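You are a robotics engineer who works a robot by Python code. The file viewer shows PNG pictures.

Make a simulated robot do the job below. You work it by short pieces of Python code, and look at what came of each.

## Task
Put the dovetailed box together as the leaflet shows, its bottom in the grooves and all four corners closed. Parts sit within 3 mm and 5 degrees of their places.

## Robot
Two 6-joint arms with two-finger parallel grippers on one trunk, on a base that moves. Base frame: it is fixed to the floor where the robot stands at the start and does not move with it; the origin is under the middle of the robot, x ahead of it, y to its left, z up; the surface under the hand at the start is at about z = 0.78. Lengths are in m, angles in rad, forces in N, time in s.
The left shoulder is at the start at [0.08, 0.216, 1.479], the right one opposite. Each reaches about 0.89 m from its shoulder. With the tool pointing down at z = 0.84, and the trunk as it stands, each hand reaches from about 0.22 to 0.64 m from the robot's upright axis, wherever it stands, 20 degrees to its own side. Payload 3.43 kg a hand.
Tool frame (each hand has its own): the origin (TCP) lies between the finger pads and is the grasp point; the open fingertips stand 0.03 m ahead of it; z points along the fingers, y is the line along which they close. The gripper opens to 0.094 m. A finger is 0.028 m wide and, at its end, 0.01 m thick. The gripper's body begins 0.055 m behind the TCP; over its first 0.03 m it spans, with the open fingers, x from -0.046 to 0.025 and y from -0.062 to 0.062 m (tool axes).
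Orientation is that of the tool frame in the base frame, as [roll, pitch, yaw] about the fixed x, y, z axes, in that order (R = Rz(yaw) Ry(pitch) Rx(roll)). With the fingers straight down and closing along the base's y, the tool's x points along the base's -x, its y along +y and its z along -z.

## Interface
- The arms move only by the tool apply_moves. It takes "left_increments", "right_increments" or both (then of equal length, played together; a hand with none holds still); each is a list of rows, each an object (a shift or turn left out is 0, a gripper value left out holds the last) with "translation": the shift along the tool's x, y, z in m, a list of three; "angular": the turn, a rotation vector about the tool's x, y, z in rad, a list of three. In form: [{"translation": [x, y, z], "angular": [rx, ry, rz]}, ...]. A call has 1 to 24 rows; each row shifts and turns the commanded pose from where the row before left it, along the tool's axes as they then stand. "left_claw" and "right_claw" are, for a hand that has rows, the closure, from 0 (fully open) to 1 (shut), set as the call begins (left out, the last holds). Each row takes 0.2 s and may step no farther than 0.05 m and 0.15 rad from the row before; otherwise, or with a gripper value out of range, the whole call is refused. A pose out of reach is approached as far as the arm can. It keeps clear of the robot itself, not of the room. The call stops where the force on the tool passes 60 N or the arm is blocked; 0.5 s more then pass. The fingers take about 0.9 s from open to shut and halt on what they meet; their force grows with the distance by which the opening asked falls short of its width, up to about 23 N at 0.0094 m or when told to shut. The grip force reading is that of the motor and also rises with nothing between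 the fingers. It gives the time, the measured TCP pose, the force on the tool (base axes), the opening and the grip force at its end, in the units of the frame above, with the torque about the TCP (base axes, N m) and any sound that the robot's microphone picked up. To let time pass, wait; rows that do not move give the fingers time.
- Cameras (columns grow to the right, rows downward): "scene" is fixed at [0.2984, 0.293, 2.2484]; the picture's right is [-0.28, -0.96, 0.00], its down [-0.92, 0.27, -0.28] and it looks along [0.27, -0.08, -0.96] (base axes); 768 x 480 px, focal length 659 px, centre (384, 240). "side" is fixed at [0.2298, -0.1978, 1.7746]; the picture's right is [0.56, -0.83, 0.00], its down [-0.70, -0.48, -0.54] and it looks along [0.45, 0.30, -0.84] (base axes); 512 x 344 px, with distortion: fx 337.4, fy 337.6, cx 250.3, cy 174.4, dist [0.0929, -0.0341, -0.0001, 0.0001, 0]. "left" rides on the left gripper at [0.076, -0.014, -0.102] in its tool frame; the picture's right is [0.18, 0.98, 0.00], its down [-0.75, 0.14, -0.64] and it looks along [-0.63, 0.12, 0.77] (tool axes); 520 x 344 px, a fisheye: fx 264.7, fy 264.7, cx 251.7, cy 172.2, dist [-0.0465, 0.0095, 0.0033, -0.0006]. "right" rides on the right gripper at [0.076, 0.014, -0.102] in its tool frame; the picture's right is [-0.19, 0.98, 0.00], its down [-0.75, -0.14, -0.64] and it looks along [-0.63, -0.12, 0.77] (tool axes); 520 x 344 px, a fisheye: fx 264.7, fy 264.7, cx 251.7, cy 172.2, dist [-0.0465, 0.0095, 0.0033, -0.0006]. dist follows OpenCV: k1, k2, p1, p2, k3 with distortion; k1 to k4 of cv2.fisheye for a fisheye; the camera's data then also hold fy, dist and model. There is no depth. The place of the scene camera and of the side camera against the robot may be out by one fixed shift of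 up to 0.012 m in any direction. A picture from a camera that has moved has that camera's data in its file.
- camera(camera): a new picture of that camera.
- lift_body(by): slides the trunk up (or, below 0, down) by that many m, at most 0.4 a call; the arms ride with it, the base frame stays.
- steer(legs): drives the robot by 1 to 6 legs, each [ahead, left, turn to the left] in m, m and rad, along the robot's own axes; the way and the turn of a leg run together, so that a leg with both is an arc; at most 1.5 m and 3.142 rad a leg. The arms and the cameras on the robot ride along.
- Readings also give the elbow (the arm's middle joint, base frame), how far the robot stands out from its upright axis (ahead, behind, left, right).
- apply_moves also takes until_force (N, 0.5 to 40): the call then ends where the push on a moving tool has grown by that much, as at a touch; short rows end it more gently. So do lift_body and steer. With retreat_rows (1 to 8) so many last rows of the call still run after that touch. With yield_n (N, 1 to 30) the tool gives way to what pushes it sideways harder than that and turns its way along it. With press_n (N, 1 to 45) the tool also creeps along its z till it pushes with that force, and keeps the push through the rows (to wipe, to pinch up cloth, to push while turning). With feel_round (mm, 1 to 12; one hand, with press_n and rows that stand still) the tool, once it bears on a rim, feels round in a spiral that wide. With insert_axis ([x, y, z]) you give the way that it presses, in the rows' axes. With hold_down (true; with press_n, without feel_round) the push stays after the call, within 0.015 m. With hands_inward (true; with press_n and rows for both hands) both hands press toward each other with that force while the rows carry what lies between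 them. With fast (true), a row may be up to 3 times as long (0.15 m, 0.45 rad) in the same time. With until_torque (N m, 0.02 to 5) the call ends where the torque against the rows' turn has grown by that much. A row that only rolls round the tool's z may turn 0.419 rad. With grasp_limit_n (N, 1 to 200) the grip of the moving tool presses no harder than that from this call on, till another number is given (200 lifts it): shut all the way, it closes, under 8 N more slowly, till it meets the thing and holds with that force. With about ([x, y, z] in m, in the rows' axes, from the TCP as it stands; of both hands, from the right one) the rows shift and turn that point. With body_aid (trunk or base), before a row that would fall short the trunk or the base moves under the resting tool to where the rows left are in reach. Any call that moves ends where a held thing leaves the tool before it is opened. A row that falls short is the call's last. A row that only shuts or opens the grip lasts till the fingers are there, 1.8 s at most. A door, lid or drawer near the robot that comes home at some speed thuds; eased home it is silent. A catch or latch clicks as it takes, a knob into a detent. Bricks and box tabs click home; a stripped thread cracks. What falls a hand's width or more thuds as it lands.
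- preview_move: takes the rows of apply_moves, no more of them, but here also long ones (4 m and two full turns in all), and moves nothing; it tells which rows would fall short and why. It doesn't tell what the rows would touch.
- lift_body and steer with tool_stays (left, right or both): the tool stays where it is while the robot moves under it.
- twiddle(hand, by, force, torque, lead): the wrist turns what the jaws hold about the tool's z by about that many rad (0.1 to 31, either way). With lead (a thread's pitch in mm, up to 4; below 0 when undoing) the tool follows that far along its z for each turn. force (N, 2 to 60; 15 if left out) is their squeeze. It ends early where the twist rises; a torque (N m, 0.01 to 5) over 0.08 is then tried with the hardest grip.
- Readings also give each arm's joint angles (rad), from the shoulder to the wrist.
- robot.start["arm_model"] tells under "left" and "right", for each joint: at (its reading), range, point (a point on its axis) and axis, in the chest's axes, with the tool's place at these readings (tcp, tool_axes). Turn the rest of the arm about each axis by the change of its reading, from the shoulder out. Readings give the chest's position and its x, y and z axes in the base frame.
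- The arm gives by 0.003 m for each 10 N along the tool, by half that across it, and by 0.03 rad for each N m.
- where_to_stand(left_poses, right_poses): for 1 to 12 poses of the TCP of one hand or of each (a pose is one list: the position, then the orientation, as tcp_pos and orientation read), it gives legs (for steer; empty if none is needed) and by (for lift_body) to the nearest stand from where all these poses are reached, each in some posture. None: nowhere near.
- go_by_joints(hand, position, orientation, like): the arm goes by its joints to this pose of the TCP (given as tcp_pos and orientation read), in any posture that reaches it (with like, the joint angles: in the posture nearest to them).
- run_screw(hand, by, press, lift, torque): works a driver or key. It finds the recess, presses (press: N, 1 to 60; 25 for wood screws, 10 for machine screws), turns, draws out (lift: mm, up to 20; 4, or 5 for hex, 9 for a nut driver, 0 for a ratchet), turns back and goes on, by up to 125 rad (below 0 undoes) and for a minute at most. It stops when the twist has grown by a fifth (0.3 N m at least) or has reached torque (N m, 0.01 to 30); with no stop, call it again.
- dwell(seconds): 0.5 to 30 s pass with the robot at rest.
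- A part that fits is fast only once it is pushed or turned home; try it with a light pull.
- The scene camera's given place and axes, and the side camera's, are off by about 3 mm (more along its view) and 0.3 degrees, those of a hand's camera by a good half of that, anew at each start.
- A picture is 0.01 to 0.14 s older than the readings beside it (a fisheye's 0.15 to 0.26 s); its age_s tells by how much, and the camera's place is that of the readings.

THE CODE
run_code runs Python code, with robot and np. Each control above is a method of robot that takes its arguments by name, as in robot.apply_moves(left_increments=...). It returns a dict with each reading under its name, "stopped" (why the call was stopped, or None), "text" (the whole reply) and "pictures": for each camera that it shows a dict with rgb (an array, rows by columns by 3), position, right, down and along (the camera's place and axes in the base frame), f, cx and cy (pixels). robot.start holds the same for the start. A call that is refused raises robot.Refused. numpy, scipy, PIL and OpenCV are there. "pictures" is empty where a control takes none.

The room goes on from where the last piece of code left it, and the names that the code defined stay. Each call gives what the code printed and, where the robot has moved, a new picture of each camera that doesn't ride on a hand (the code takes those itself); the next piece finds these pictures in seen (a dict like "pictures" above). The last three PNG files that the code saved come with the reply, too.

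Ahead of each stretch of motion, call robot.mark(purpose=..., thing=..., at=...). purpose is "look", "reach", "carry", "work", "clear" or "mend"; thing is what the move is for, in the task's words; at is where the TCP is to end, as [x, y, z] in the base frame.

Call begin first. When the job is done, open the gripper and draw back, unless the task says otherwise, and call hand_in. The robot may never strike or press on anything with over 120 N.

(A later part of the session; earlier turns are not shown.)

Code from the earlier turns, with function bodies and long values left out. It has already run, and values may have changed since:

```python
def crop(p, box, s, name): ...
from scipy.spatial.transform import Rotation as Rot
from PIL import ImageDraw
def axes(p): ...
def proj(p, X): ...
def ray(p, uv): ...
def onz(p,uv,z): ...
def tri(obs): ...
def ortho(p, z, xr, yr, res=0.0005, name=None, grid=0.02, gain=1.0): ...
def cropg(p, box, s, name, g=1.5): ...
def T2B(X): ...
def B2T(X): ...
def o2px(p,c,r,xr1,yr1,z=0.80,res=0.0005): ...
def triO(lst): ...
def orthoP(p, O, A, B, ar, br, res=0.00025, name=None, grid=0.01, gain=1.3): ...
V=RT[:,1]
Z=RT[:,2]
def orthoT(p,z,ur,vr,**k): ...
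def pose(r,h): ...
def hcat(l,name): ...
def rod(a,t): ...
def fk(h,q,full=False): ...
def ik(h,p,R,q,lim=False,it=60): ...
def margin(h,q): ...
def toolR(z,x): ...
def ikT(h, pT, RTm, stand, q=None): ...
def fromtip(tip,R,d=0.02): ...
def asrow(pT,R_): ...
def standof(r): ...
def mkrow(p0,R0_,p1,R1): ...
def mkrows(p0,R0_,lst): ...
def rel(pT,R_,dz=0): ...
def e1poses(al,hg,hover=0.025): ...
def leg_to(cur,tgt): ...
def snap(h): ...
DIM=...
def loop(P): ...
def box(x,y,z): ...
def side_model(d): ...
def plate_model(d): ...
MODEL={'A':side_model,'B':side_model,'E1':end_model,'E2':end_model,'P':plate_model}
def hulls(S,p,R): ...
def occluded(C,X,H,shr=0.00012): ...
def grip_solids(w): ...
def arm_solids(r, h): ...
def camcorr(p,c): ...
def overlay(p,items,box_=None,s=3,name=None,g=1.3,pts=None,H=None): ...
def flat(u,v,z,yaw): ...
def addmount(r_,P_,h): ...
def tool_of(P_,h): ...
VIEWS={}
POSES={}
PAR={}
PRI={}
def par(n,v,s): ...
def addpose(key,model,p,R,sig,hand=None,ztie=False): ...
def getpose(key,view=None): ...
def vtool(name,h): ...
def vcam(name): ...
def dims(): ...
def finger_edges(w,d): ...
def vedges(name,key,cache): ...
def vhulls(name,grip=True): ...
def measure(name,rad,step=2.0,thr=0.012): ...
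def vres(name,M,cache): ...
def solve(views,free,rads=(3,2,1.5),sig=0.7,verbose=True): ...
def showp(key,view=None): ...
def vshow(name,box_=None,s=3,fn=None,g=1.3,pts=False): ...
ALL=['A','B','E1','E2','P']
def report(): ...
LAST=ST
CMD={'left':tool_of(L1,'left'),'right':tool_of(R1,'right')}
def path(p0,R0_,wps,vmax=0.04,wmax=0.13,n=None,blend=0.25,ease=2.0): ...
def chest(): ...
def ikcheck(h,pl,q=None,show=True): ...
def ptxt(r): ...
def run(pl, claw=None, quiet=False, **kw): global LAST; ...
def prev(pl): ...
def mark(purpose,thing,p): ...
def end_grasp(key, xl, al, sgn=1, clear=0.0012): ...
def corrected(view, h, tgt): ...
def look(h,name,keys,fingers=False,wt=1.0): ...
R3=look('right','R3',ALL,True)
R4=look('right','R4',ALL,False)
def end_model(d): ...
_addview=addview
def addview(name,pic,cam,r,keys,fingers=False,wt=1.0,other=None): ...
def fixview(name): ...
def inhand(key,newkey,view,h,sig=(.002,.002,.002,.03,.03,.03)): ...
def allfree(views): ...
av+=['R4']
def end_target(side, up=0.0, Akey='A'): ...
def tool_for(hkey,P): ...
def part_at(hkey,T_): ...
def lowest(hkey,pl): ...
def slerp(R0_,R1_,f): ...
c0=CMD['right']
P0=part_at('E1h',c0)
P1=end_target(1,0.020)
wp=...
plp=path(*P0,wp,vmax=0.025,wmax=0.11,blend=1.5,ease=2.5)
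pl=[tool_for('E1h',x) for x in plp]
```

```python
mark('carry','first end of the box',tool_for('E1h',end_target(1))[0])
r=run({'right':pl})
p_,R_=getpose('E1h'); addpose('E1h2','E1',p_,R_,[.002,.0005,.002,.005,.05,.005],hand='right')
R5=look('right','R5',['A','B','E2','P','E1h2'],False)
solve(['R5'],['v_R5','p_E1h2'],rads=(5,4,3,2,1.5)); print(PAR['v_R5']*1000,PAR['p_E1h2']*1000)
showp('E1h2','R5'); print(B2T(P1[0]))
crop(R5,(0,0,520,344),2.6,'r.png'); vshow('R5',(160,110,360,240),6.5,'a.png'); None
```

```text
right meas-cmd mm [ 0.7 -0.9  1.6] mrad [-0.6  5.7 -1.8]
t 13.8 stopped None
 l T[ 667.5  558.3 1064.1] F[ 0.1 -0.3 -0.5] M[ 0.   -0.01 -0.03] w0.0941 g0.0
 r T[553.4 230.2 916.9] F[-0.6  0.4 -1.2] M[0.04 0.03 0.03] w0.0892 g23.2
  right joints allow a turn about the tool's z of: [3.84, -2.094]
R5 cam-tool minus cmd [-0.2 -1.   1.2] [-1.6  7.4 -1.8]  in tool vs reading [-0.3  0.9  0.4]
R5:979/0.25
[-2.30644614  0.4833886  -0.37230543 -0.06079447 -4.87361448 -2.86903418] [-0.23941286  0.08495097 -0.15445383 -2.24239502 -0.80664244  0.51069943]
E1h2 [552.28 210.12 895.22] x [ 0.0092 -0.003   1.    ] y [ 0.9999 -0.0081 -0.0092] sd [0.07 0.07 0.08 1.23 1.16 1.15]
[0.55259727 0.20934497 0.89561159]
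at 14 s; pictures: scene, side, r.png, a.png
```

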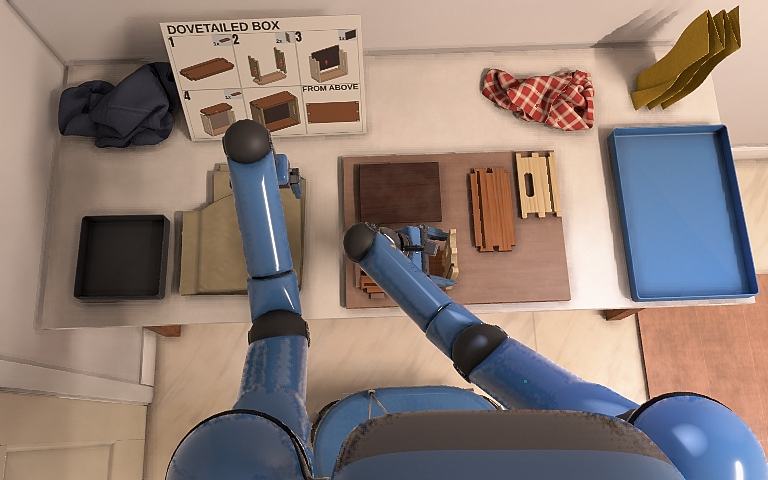

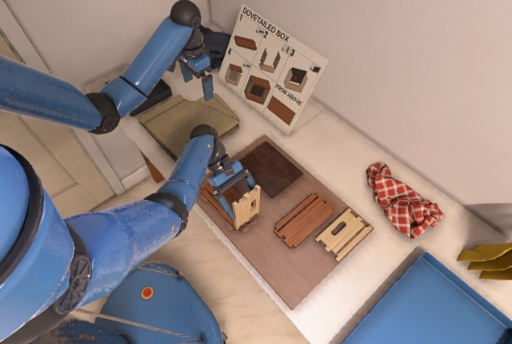

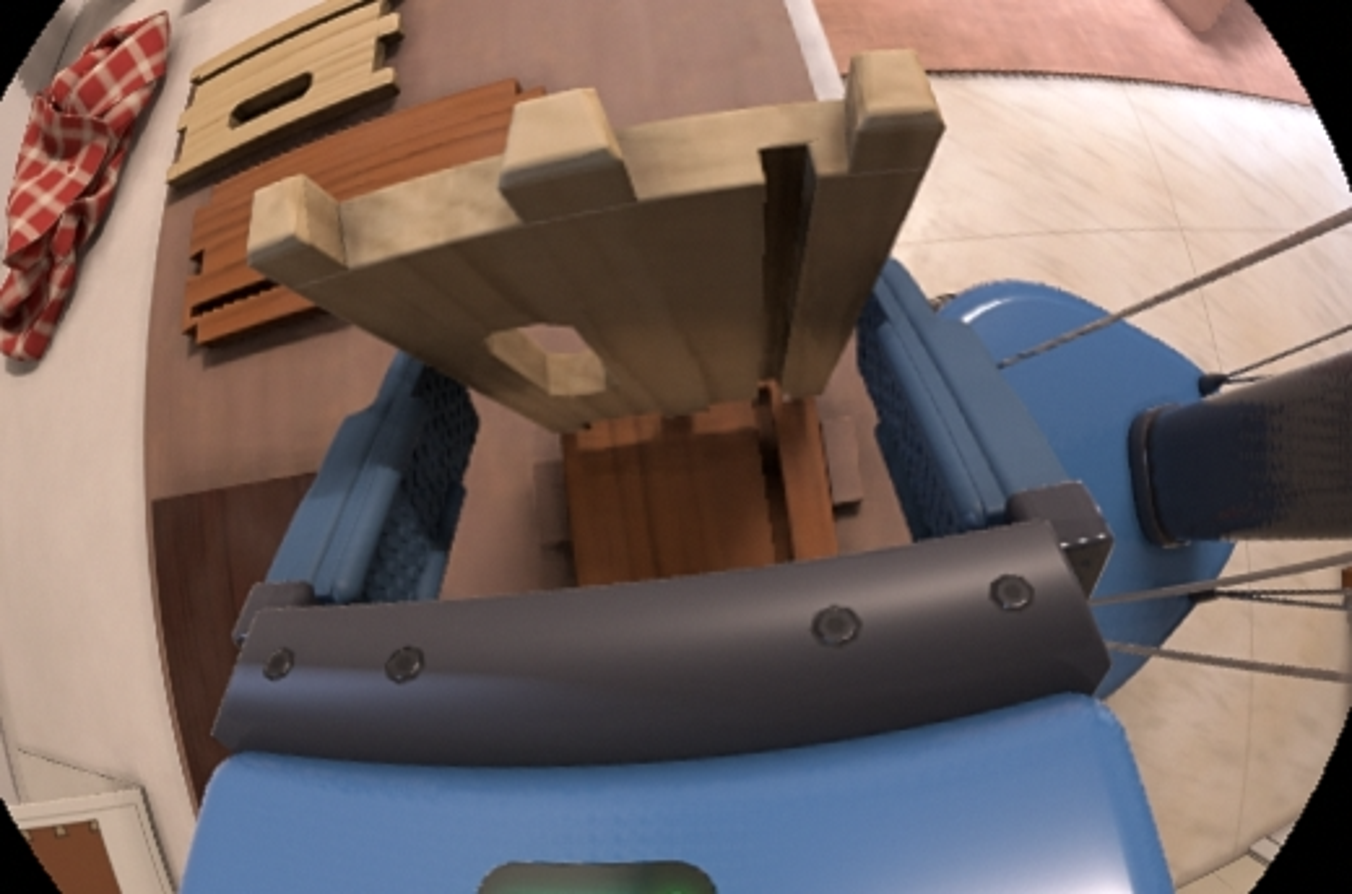

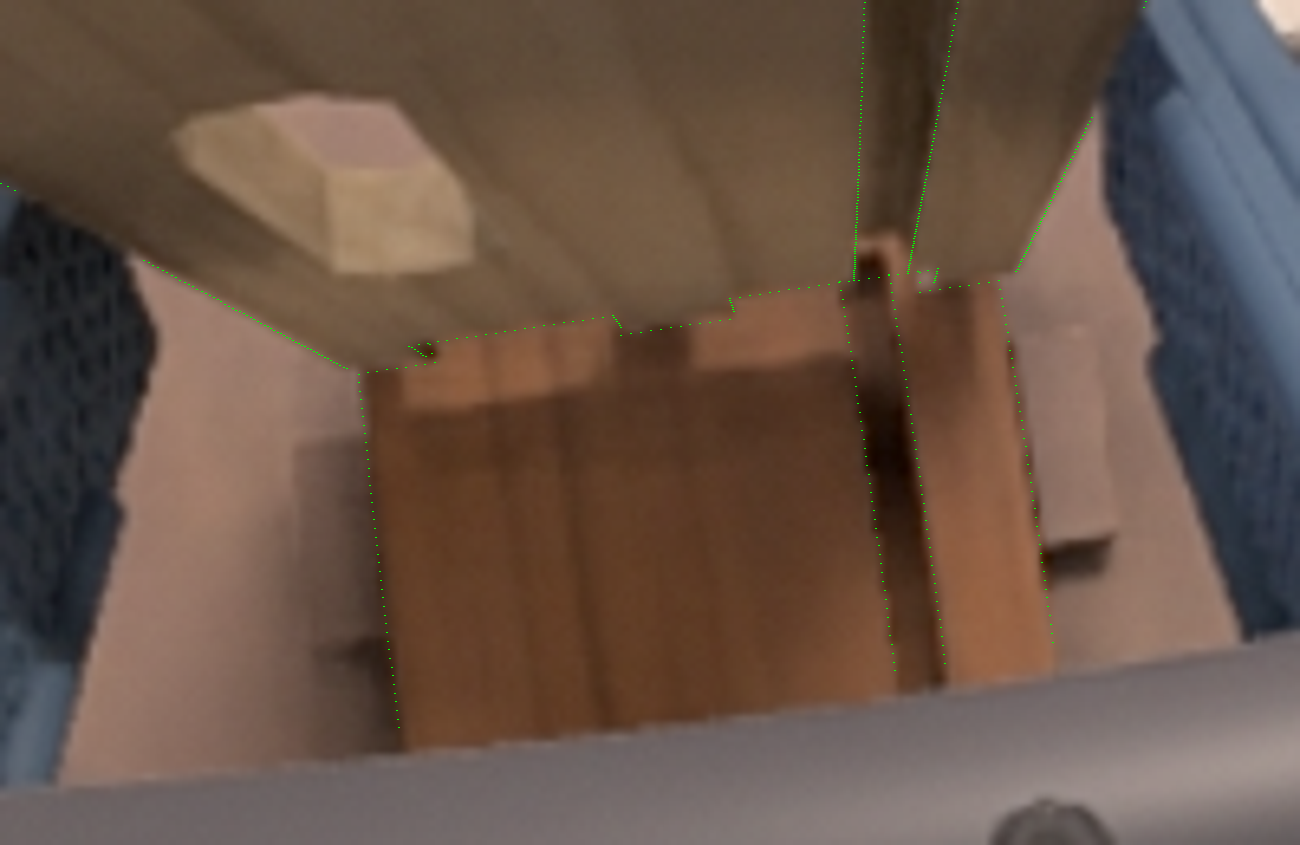

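```python
addview('S5',seen['scene'],'scene',LAST,['B','E2','P'],wt=0.7); addview('D5',seen['side'],'side',LAST,['B','E2','P'],wt=0.7)
av+=['R5','S5','D5']; solve(av,allfree(av),rads=(2,2,1.5,1.5)); report()
for k in ALL: showp(k)
showp('E1h2','R5'); print(getpose('E1h2')[0],getpose('E1h')[0])
def relerr(P,Tg,pt=(0,0,0)):
    a=P[0]+P[1]@pt; b=Tg[0]+Tg[1]@pt
    print('offset (u,v,z) mm',np.round(B2T(a-b)*1000,2),'rot mrad',np.round(B2T(Rot.from_matrix(P[1]@Tg[1].T).as_rotvec())*1000,1))
relerr(getpose('E1h2','R5'),end_target(1),np.array([-0.08,0,-0.006]))
a=vshow('R5',(205,135,335,200),10,None,g=1.6); 
pa,Ra=getpose('A'); d=ImageDraw.Draw(a)
for y in np.linspace(-0.03,-0.0232,6):
    u,v=(proj(vcam('R5'),pa+Ra@[0.088+DIM['gd'],y,0])-[205,135])*10; d.ellipse((u-2,v-2,u+2,v+2),fill=(255,0,0))
a.save('a.png'); cropg(R5,(205,135,335,200),10,'b.png',1.6)
```

```text
L0:633/0.16 R0:434/0.17 L1:134/0.14 R1:782/0.15 S0:475/0.18 S1:440/0.18 D0:225/0.16 R2:833/0.19 R3:838/0.20 R4:798/0.20 R5:967/0.21 S5:297/0.17 D5:160/0.11
cam_left [ 2.03 -0.   -1.12 -1.38 -1.29 -2.53]
cam_right [-0.46 -4.52  2.88 -2.62 -0.22 -1.2 ]
cam_scene [ 0.38  1.57  4.27 -1.84 -3.29 -1.51]
cam_side [-7.12 -0.15 -2.97 -1.83 -0.09 -1.5 ]
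ztop [808.7]
v_L0 [-0.14  0.29 -0.6  -0.03 -0.24  0.05]
v_R0 [-0.39  0.7  -0.09 -1.08 -0.41 -1.4 ]
v_L1 [-0.05 -0.1  -0.09  0.39 -0.1  -0.14]
v_R1 [ 0.69 -0.41 -0.4   0.47  0.8   0.26]
v_R2 [ 0.2  -0.21 -1.07  2.06 -2.82  3.25]
v_R3 [ 0.4  -0.46 -0.09 -1.1   2.74 -0.42]
v_R4 [ 0.81 -0.02  0.41 -0.43  2.19  0.18]
v_R5 [-1.23  0.26 -0.2   0.17 -3.09 -1.46]
{'Ls': 200.0, 'Le': 160.0, 'W': 90.0, 't': 12.0, 'g0': 14.93, 'g1': 21.75, 'gd': 5.41, 'mi': 15.01, 'mo': 11.04, 'hi': 11.13, 'ho': 9.1, 'Lp': 183.99, 'Wp': 145.27, 'tp': 5.55, 'fw': 12.15, 'fz': 29.16, 'ch': 1.5, 'cl': 3.0, 'pmi': 14.96, 'pmo': 10.43, 'phi': 11.13, 'pho': 8.66}
A [553.62 297.1  808.7 ] x [-0.0061 -1.      0.    ] y [ 1.     -0.0061  0.    ] sd [0.3  0.33 0.   0.   0.   1.75]
B [692.42  90.81 808.7 ] x [-1.      0.0045  0.    ] y [-0.0045 -1.      0.    ] sd [0.27 0.32 0.   0.   0.   1.81]
E1 [530.33  49.72 808.7 ] x [-0.0124 -0.9999  0.    ] y [ 0.9999 -0.0124  0.    ] sd [0.29 0.25 0.   0.   0.   1.35]
E2 [747.12 -20.42 808.7 ] x [ 1.     -0.0012  0.    ] y [0.0012 1.     0.    ] sd [0.32 0.38 0.   0.   0.   2.48]
P [738.91 300.65 814.48] x [-0.0041 -1.      0.    ] y [ 1.     -0.0041  0.    ] sd [0.41 0.59 0.4  0.   0.   3.59]
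E1h2 [552.53 210.15 895.74] x [ 0.0079 -0.0023  1.    ] y [ 0.9999 -0.0092 -0.0079] sd [0.28 0.09 0.3  1.43 1.4  1.57]
[-0.0009225  -0.00013474  0.02905149] [-8.82473881e-04 -6.34927914e-05  2.88199367e-02]
offset (u,v,z) mm [-1.2   1.24 19.03] rot mrad [ 2.3  7.9 -3.1]
at 14 s; pictures: a.png, b.png
```

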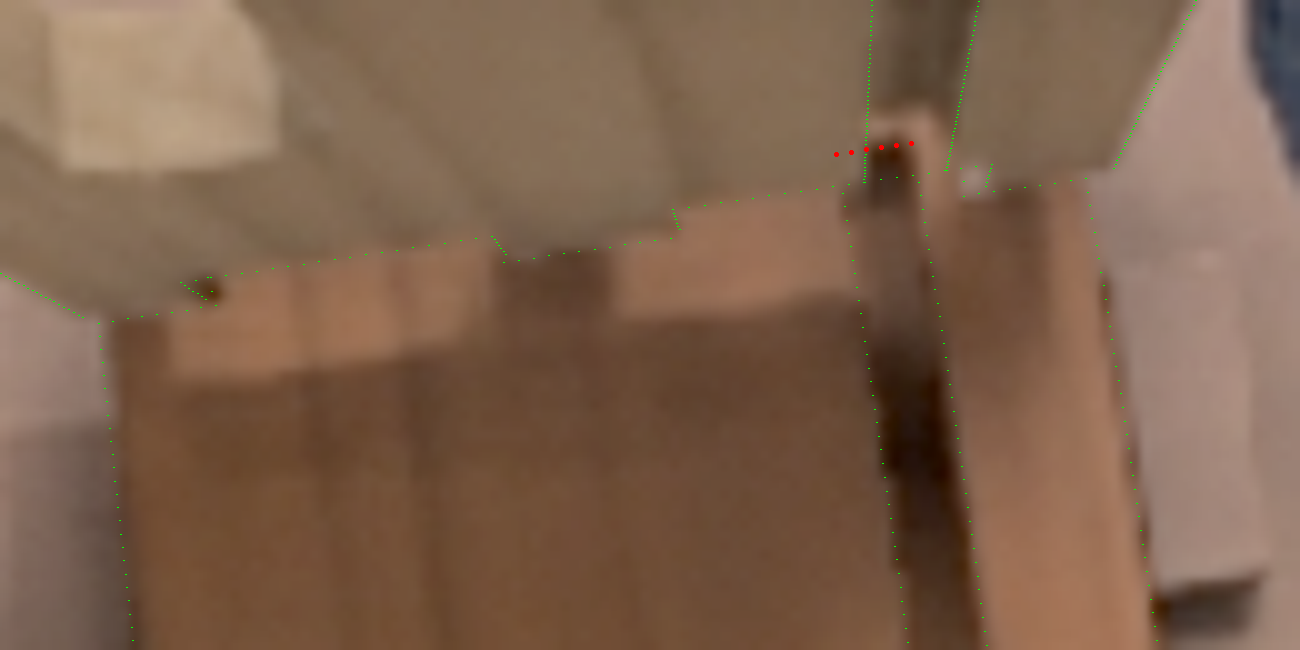

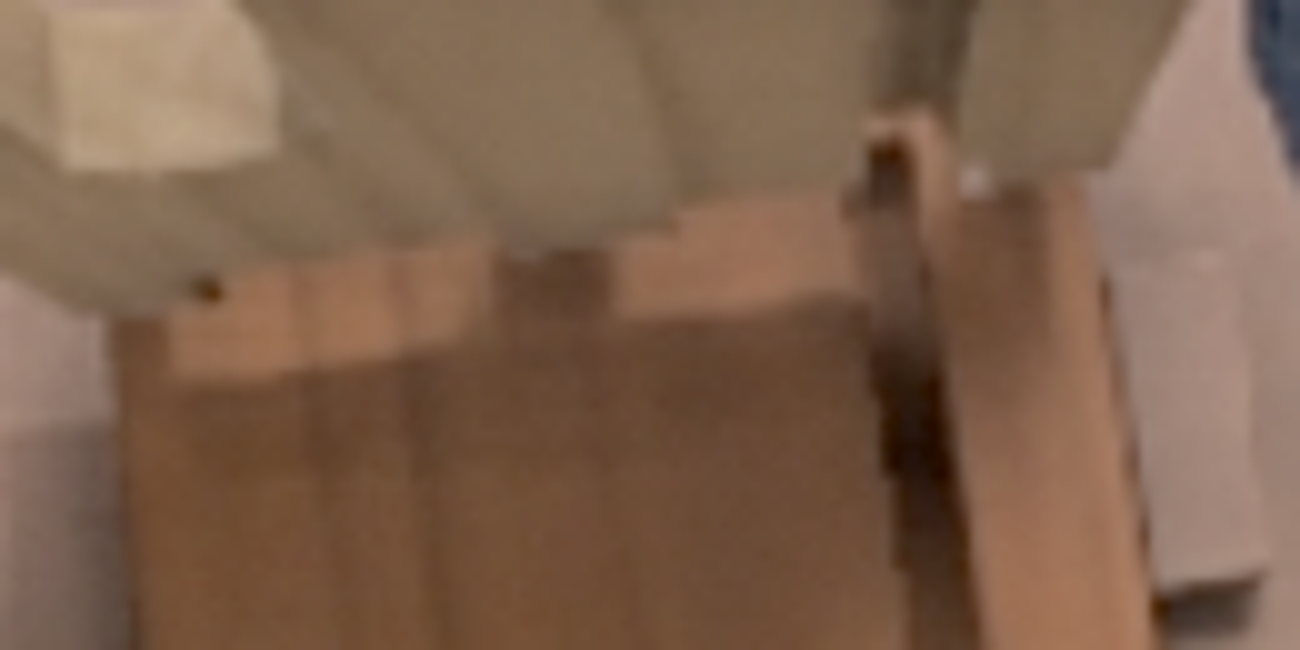

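```python
def shifted(T_,d): return T_[0]+np.asarray(d),T_[1]
adj=T2B([-0.0002,-0.0002,0])
def e_cmd(hkey,view,h,side,up,adj=0): return corrected(view,h,tool_for(hkey,shifted(end_target(side,up),adj)))
a_=e_cmd('E1h2','R5','right',1,0.014,adj); b_=e_cmd('E1h2','R5','right',1,-0.001,adj)
pl=path(*CMD['right'],[a_],n=2,ease=0.1)+path(*a_,[b_],n=8,ease=0.1)
r=run({'right':pl},until_force=8)
R6=look('right','R6',['A','B','E2','P','E1h3'],False) if addpose('E1h3','E1',*getpose('E1h2'),[.002,.0005,.002,.005,.05,.005],hand='right') is None else None
solve(['R6'],['v_R6','p_E1h3'],rads=(4,3,2,1.5)); print(PAR['v_R6']*1000,PAR['p_E1h3']*1000)
relerr(getpose('E1h3','R6'),end_target(1),np.array([-0.08,0,-0.006]))
vshow('R6',(205,135,335,200),10,'a.png',g=1.6); cropg(R6,(205,135,335,200),10,'b.png',1.6)
```

```text
right meas-cmd mm [ 1.9 -0.4 13. ] mrad [-3.4 10.2 -4.2]
t 15.7 stopped stopped in row 7 (right hand): the force on the tool changed by as much as was asked; the commanded pose now lies on the row's line, as far along as the tool got
 l T[ 667.6  558.  1064.1] F[-0.1 -0.2 -0.5] M[0.01 0.01 0.02] w0.0941 g0.0
 r T[554.7 229.5 908.2] F[-0.2 -0.5  0. ] M[-0.04  0.01  0.05] w0.0892 g22.7
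  right joints allow a turn about the tool's z of: [3.84, -2.094]
  stopped in row 7 (right hand): the force on the tool changed by as much as was asked; the commanded pose now lies on the row's line, as far along as the tool got
R6 cam-tool minus cmd [-0.7  0.6 -1. ] [ 0.5  1.3 -0.9]  in tool vs reading [-1.1  0.7  0.2]
R6:971/0.23
[-0.87328802  0.34129749 -1.24291737  1.34827202  0.70400582 -1.21895687] [ 0.1345787  -0.01954841  0.0199828  -0.27613773  0.04586845  2.09685722]
offset (u,v,z) mm [ 0.4   0.65 11.36] rot mrad [-5.8  5.5 -2.4]
at 16 s; pictures: scene, side, a.png, b.png
```

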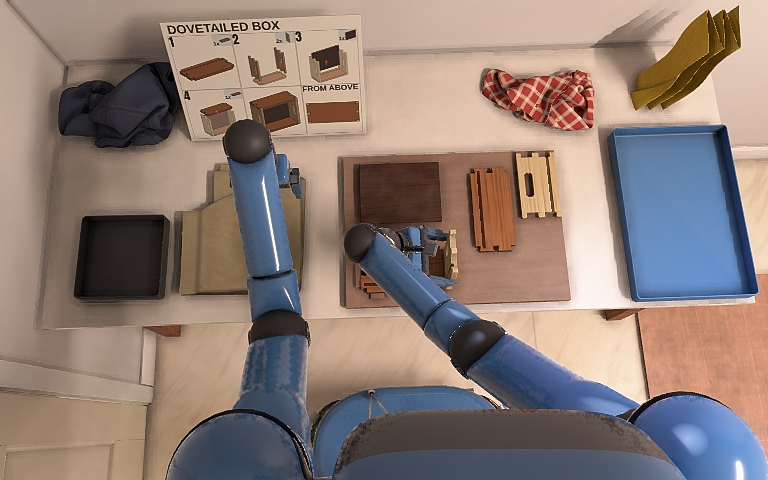

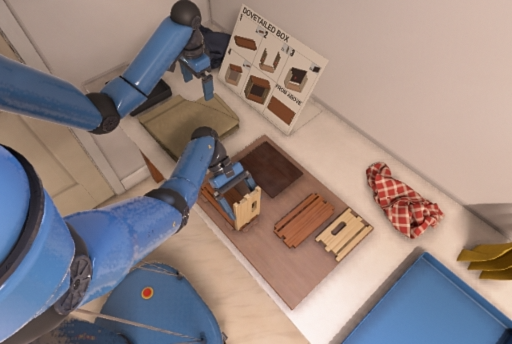

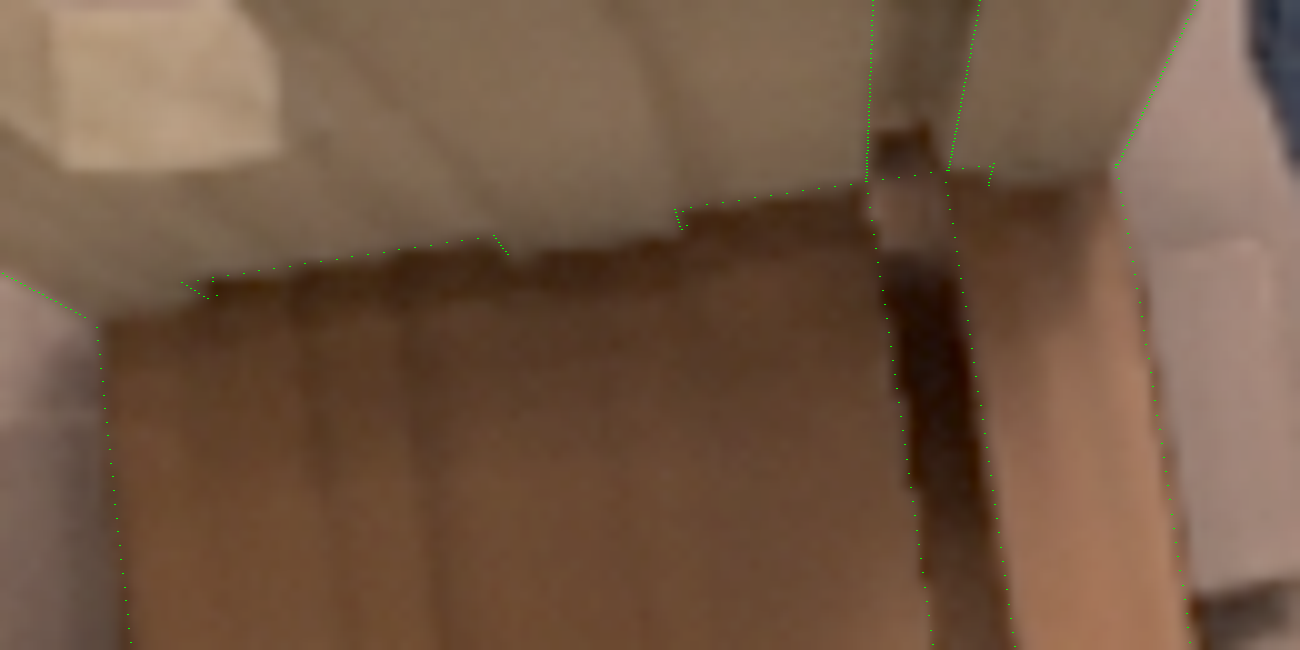

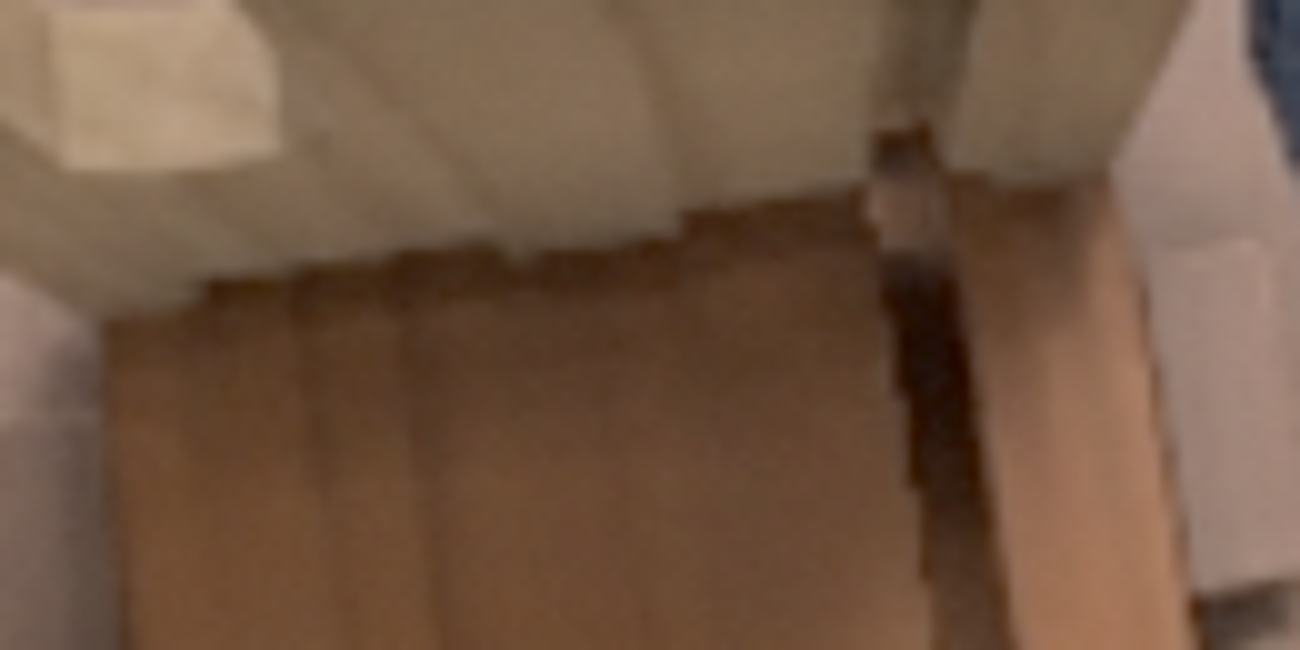

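```python
mark('work','first end of the box',tool_for('E1h',end_target(1))[0])
a_=e_cmd('E1h3','R6','right',1,0.0105); b_=e_cmd('E1h3','R6','right',1,-0.004)
pl=[a_]+path(*a_,[b_],n=12,ease=0.1)
r=run({'right':pl},until_force=18)
def check_end(name,prevkey,newkey,side,keys,box_=(205,135,335,200)):
    addpose(newkey,POSES[prevkey]['model'],*getpose(prevkey),[.003,.0005,.002,.005,.05,.005],hand='right')
    P_=look('right',name,keys+[newkey],False)
    solve([name],['v_'+name,'p_'+newkey],rads=(5,4,3,2,1.5)); print(np.round(PAR['v_'+name]*1000,2),np.round(PAR['p_'+newkey]*1000,2))
    relerr(getpose(newkey,name),end_target(side),np.array([-0.08*side,0,-0.006]))
    a=vshow(name,box_,10,None,g=1.6); cropg(P_,box_,10,'b.png',1.6); a.save('a.png')
check_end('R7','E1h3','E1h4',1,['A','B','E2','P'])
```

```text
right meas-cmd mm [-0.5  1.  14.7] mrad [ 5.2 -6.1 -0.6]
t 17.5 stopped stopped in row 7 (right hand): the force on the tool changed by as much as was asked; the commanded pose now lies on the row's line, as far along as the tool got
 l T[ 667.3  558.1 1064.4] F[-1.  -0.8  0.7] M[ 0.   -0.01 -0.02] w0.0941 g0.1
 r T[553.2 229.2 907.7] F[0.5 0.3 1.2] M[ 0.04 -0.01  0.02] w0.0892 g23.3
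  right joints allow a turn about the tool's z of: [3.84, -2.094]
  stopped in row 7 (right hand): the force on the tool changed by as much as was asked; the commanded pose now lies on the row's line, as far along as the tool got
R7 cam-tool minus cmd [-0.8  0.8 -0.3] [-4.   0.7  3.8]  in tool vs reading [-0.7  0.8 -0.4]
R7:946/0.26
[-0.64  0.41 -1.64  2.55  0.99 -1.36] [ 0.4  -0.02  0.03  0.28  4.58  5.24]
offset (u,v,z) mm [-0.23  1.83 11.83] rot mrad [ 7.2 -1.9  3. ]
at 18 s; pictures: scene, side, b.png, a.png
```

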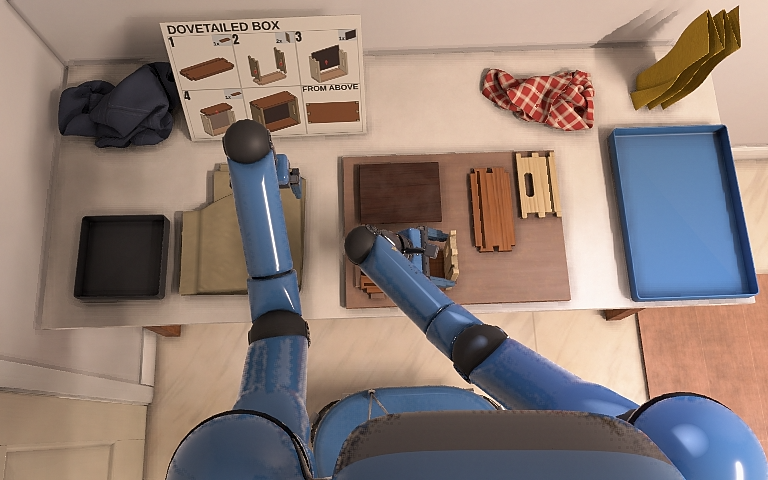

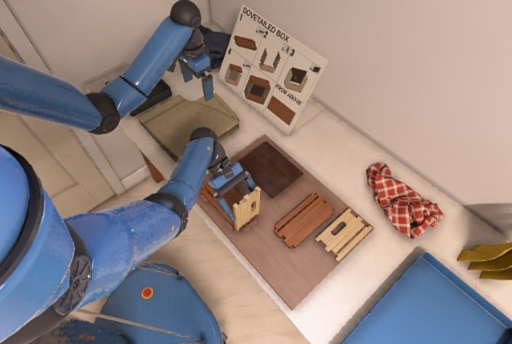

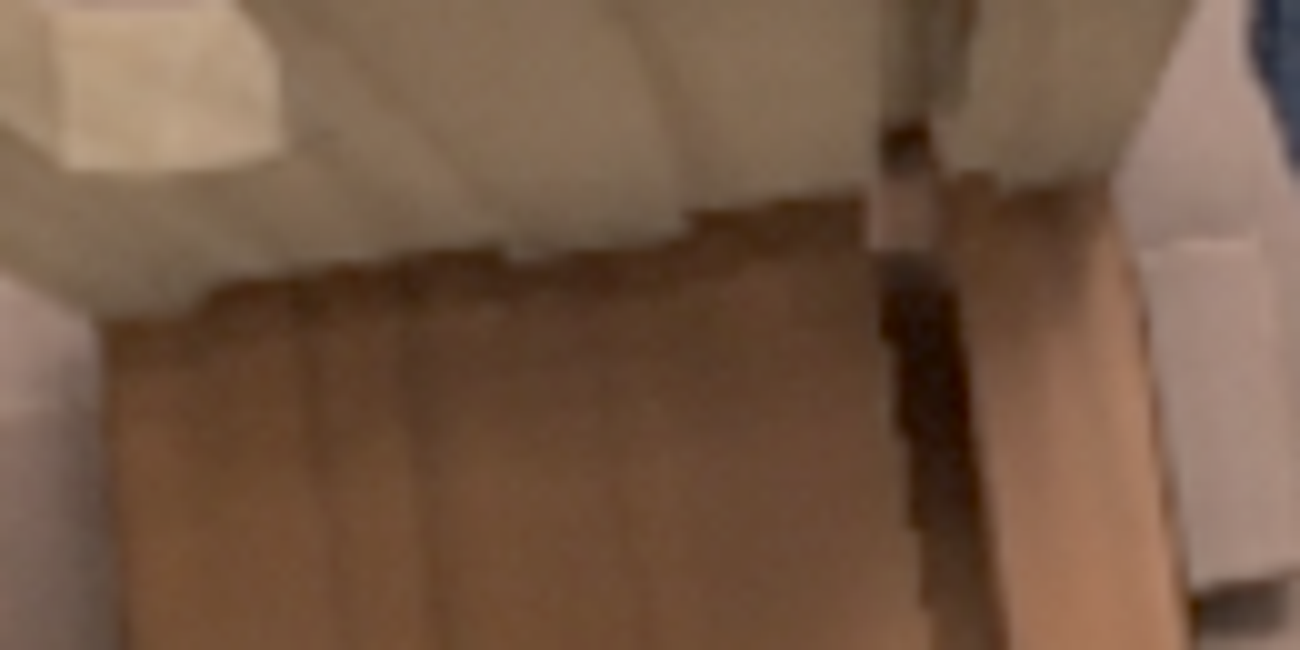

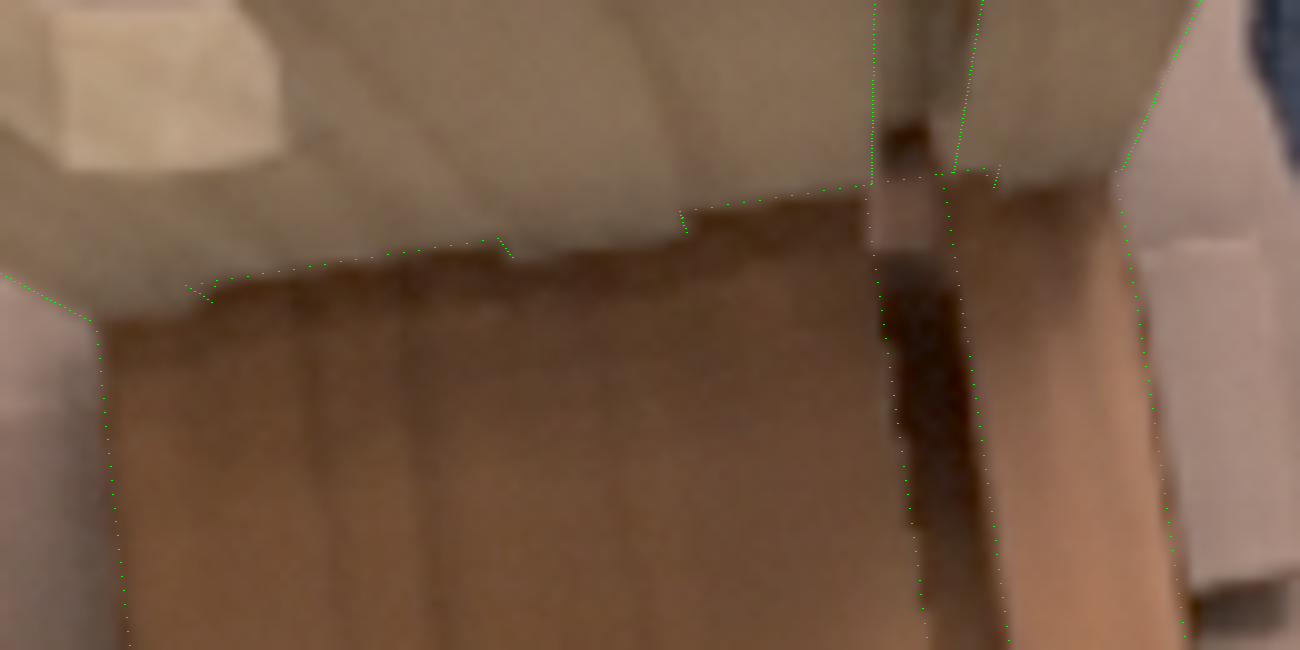

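```python
mark('mend','first end of the box',tool_for('E1h',end_target(1))[0])
adj=T2B([0,-0.0007,0])
a0=shifted(CMD['right'],Z*0.0015)
a_=e_cmd('E1h4','R7','right',1,0.0135,adj); b_=e_cmd('E1h4','R7','right',1,-0.004,adj)
pl=[a0,a_,a_]+path(*a_,[b_],n=12,ease=0.1)
r=run({'right':pl},until_force=14)
check_end('R8','E1h4','E1h5',1,['A','B','E2','P'])
```

```text
right meas-cmd mm [-1.3  0.7  4.8] mrad [-10.8  -3.    5.5]
t 20.7 stopped None
 l T[ 666.3  558.3 1065.4] F[ 0.1 -0.7 -0.1] M[-0.06  0.01 -0.04] w0.0941 g0.0
 r T[552.4 228.1 896.5] F[-1.1  1.  11.9] M[-0.22  0.08  0.01] w0.0892 g23.1
  right joints allow a turn about the tool's z of: [3.665, -2.094]
R8 cam-tool minus cmd [-2.9  0.8  4.5] [-9.8 -1.8  6.2]  in tool vs reading [-0.3  1.6  0.1]
R8:944/0.24
[-1.43 -0.81 -0.18 -0.78 -0.44 -0.49] [ 0.01 -0.03  0.03  0.09  1.71  0.75]
offset (u,v,z) mm [-0.47 -1.42 -0.6 ] rot mrad [-5.1 -0.4  1. ]
at 21 s; pictures: scene, side, b.png, a.png
```

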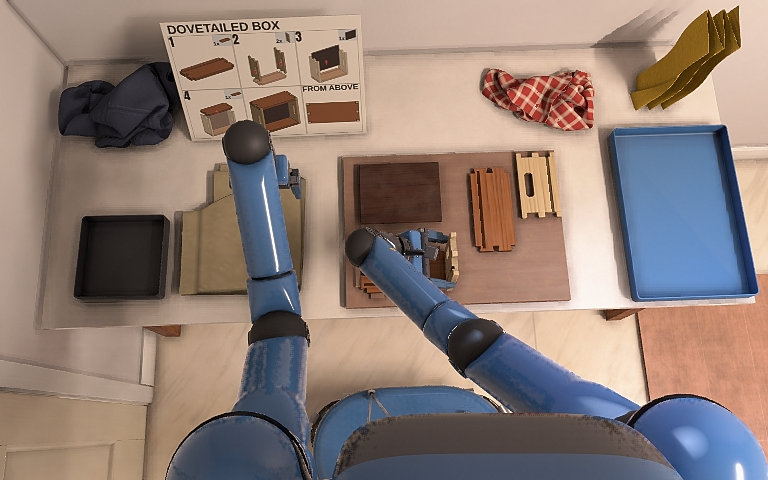

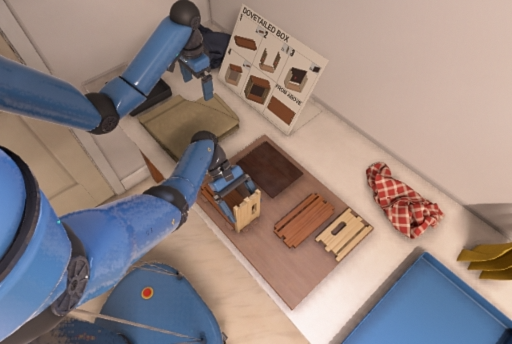

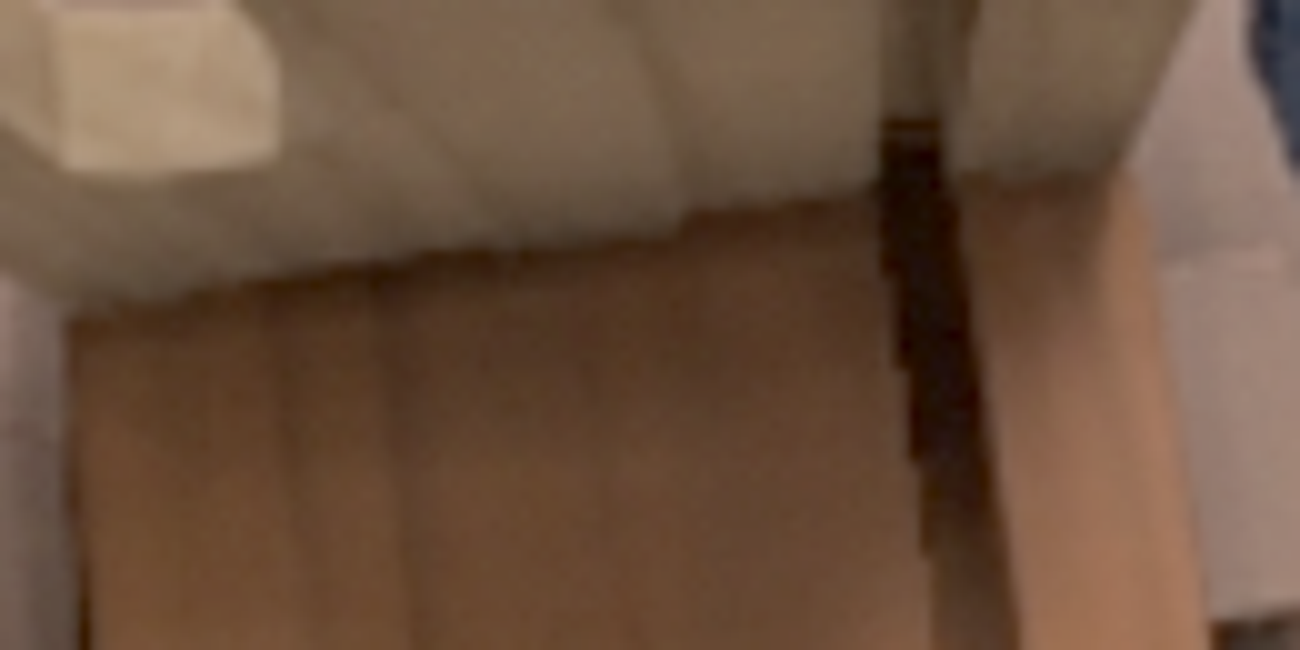

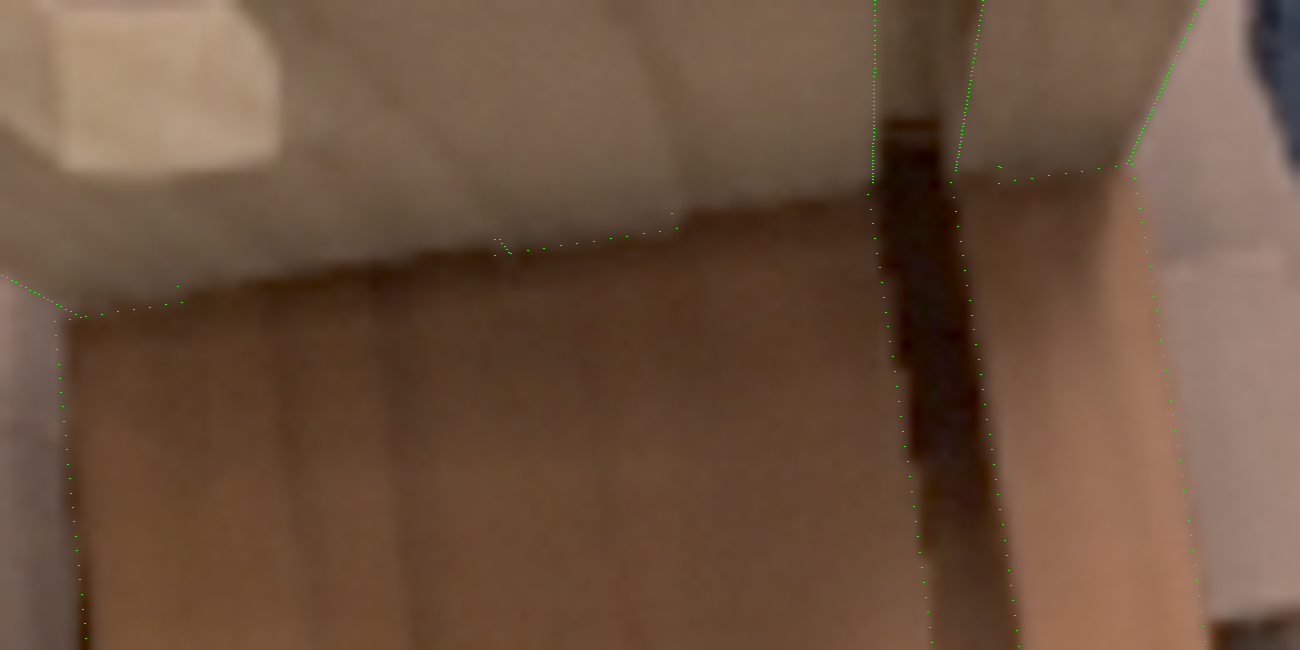

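```python
mark('work','first end of the box',LAST['right_tcp_pos'])
c_=CMD['right']
pl=[shifted(c_,-Z*0.0018),shifted(c_,-Z*0.0036)]+[shifted(c_,-Z*0.0036)]*2
r=run({'right':pl}); print(r['text'])
check_end('R9','E1h5','E1h6',1,['A','B','E2','P'])
```

```text
right meas-cmd mm [-0.6  0.9  7.2] mrad [-17.8  -1.5   5.1]
t 21.6 stopped None
 l T[ 665.9  558.2 1065.5] F[0.1 0.  1.2] M[-0.02 -0.    0.01] w0.0941 g0.0
 r T[553.2 228.3 895.3] F[-0.7 -0.2 18.1] M[-0.45  0.16 -0.02] w0.0893 g23.0
  left_mean force: [-0.15, 0.23, 0.41]
  right_mean force: [-0.59, -0.73, 17.91]
  right joints allow a turn about the tool's z of: [3.665, -2.094]
t: 21.6
left_tcp_pos: [0.7805, 0.3819, 1.0655]
left_orientation: [3.141, -0.001, 2.896]
left_force: [0.1, 0.0, 1.2]
left_mean force: [-0.15, 0.23, 0.41]
left_moment: [-0.02, 0.0, 0.01]
left_width: 0.0941
left_grasp_force: 0.0
left_joint angles: [0.124, 0.461, 0.0, 1.541, 0.0, -2.004, -0.124]
left_elbow: [0.4808, 0.419, 1.1734]
right_tcp_pos: [0.5918, 0.0887, 0.8953]
right_orientation: [-3.129, -0.858, -1.827]
right_force: [-0.7, 0.0, 18.1]
right_mean force: [-0.59, -0.73, 17.91]
right_moment: [-0.4, 0.26, -0.02]
right_width: 0.0893
right_grasp_force: 23.0
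right_joint angles: [-0.696, 0.545, 0.0, 0.618, -0.635, -1.756, -0.794]
right_elbow: [0.3801, 0.1225, 1.1896]
right joints allow a turn about the tool's z of: [3.665, -2.094]
trunk travel left (down, up): [-0.81, 0.03]
robot x, y, heading: [0.1556, 0.2516, -0.249]
stands out: [0.619, 0.39, 0.365, 0.377]
chest position: [0.156, 0.2524, 1.4785]
chest axes: [[0.97, -0.2431, 0.0012], [0.2431, 0.97, -0.0002], [-0.0012, 0.0005, 1.0]]
R9 cam-tool minus cmd [-1.9 -0.2  5. ] [-18.4   0.9   4.4]  in tool vs reading [-0.9  1.3  2.3]
R9:975/0.30
[-1.24 -0.23 -0.85  0.88  0.86 -1.6 ] [ 1.66 -0.07 -0.03  0.12  5.03 -0.36]
offset (u,v,z) mm [-0.34 -1.99 -0.31] rot mrad [-9.2  1.   2. ]
at 22 s; pictures: scene, side, b.png, a.png
```

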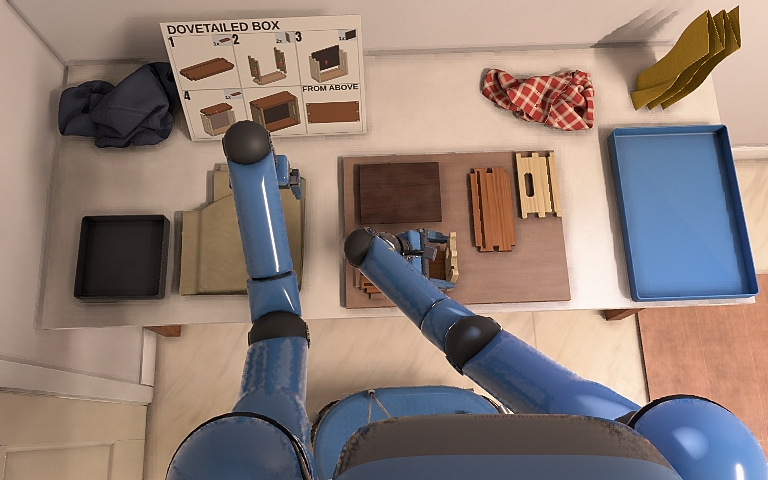

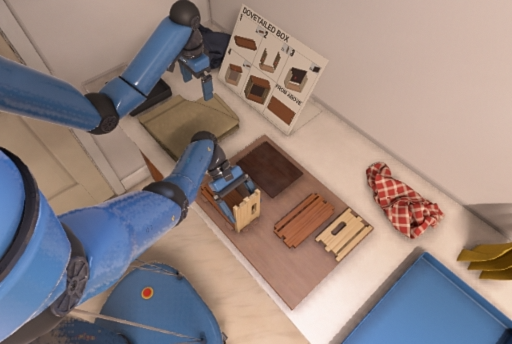

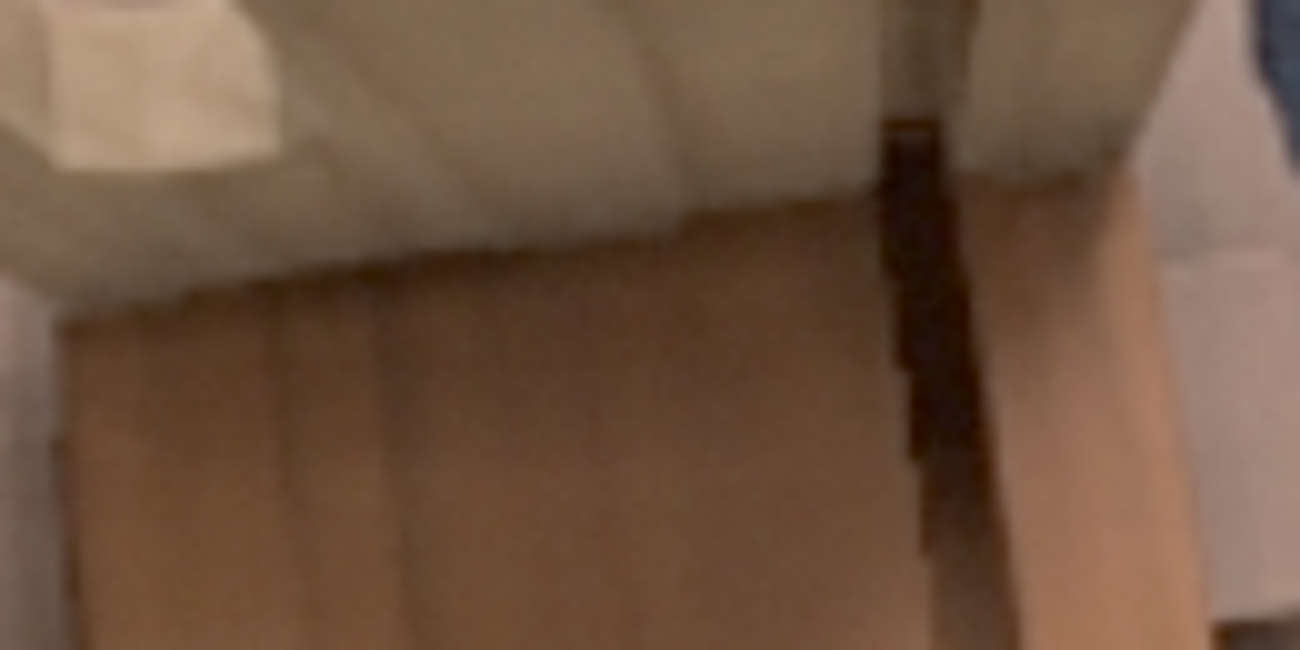

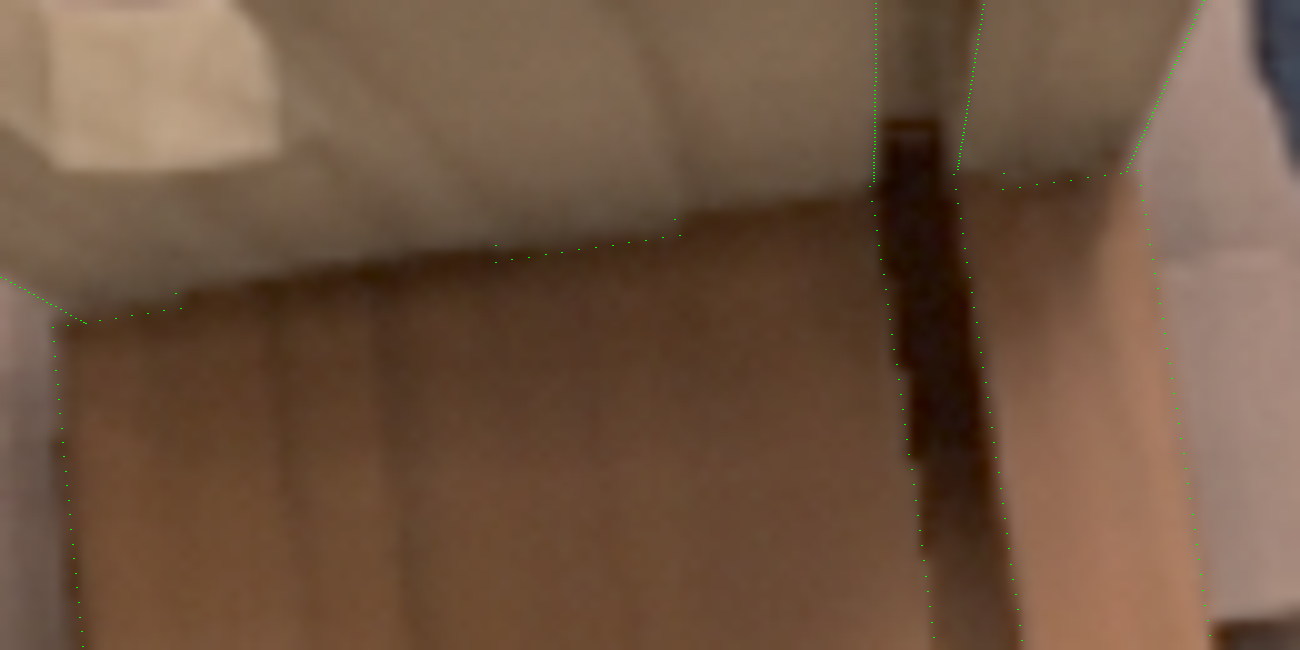

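```python
c_=CMD['right']
pl=[shifted(c_,Z*0.004),shifted(c_,Z*0.0075),shifted(c_,Z*0.0100)]+[shifted(c_,Z*0.0100)]*3
r=run({'right':pl})
check_end('R10','E1h6','E1h7',1,['A','B','E2','P'])
```

```text
right meas-cmd mm [-1.8  0.6  0. ] mrad [ 0.2 -2.5  7.8]
t 22.9 stopped None
 l T[ 667.5  557.9 1065.8] F[ 0.5 -0.1  0.6] M[ 0.03 -0.   -0.01] w0.0941 g0.1
 r T[551.9 228.  898.1] F[-0.2  0.7 -1.7] M[ 0.04 -0.   -0.01] w0.0892 g23.0
  left_mean force: [0.04, -0.07, 0.17]
  right_mean force: [0.09, 0.31, -1.08]
  right joints allow a turn about the tool's z of: [3.84, -2.094]
R10 cam-tool minus cmd [-1.7 -1.  -1.4] [-1.9 -0.   7.8]  in tool vs reading [ 0.  -0.1  2.1]
R10:975/0.25
[-0.57 -0.51 -0.62  0.39  1.15  0.04] [ 0.09  0.02 -0.03 -0.09 -1.2  -0.75]
offset (u,v,z) mm [-0.3  -1.61  2.93] rot mrad [ 6.6 -1.5  3.5]
at 23 s; pictures: scene, side, b.png, a.png
```

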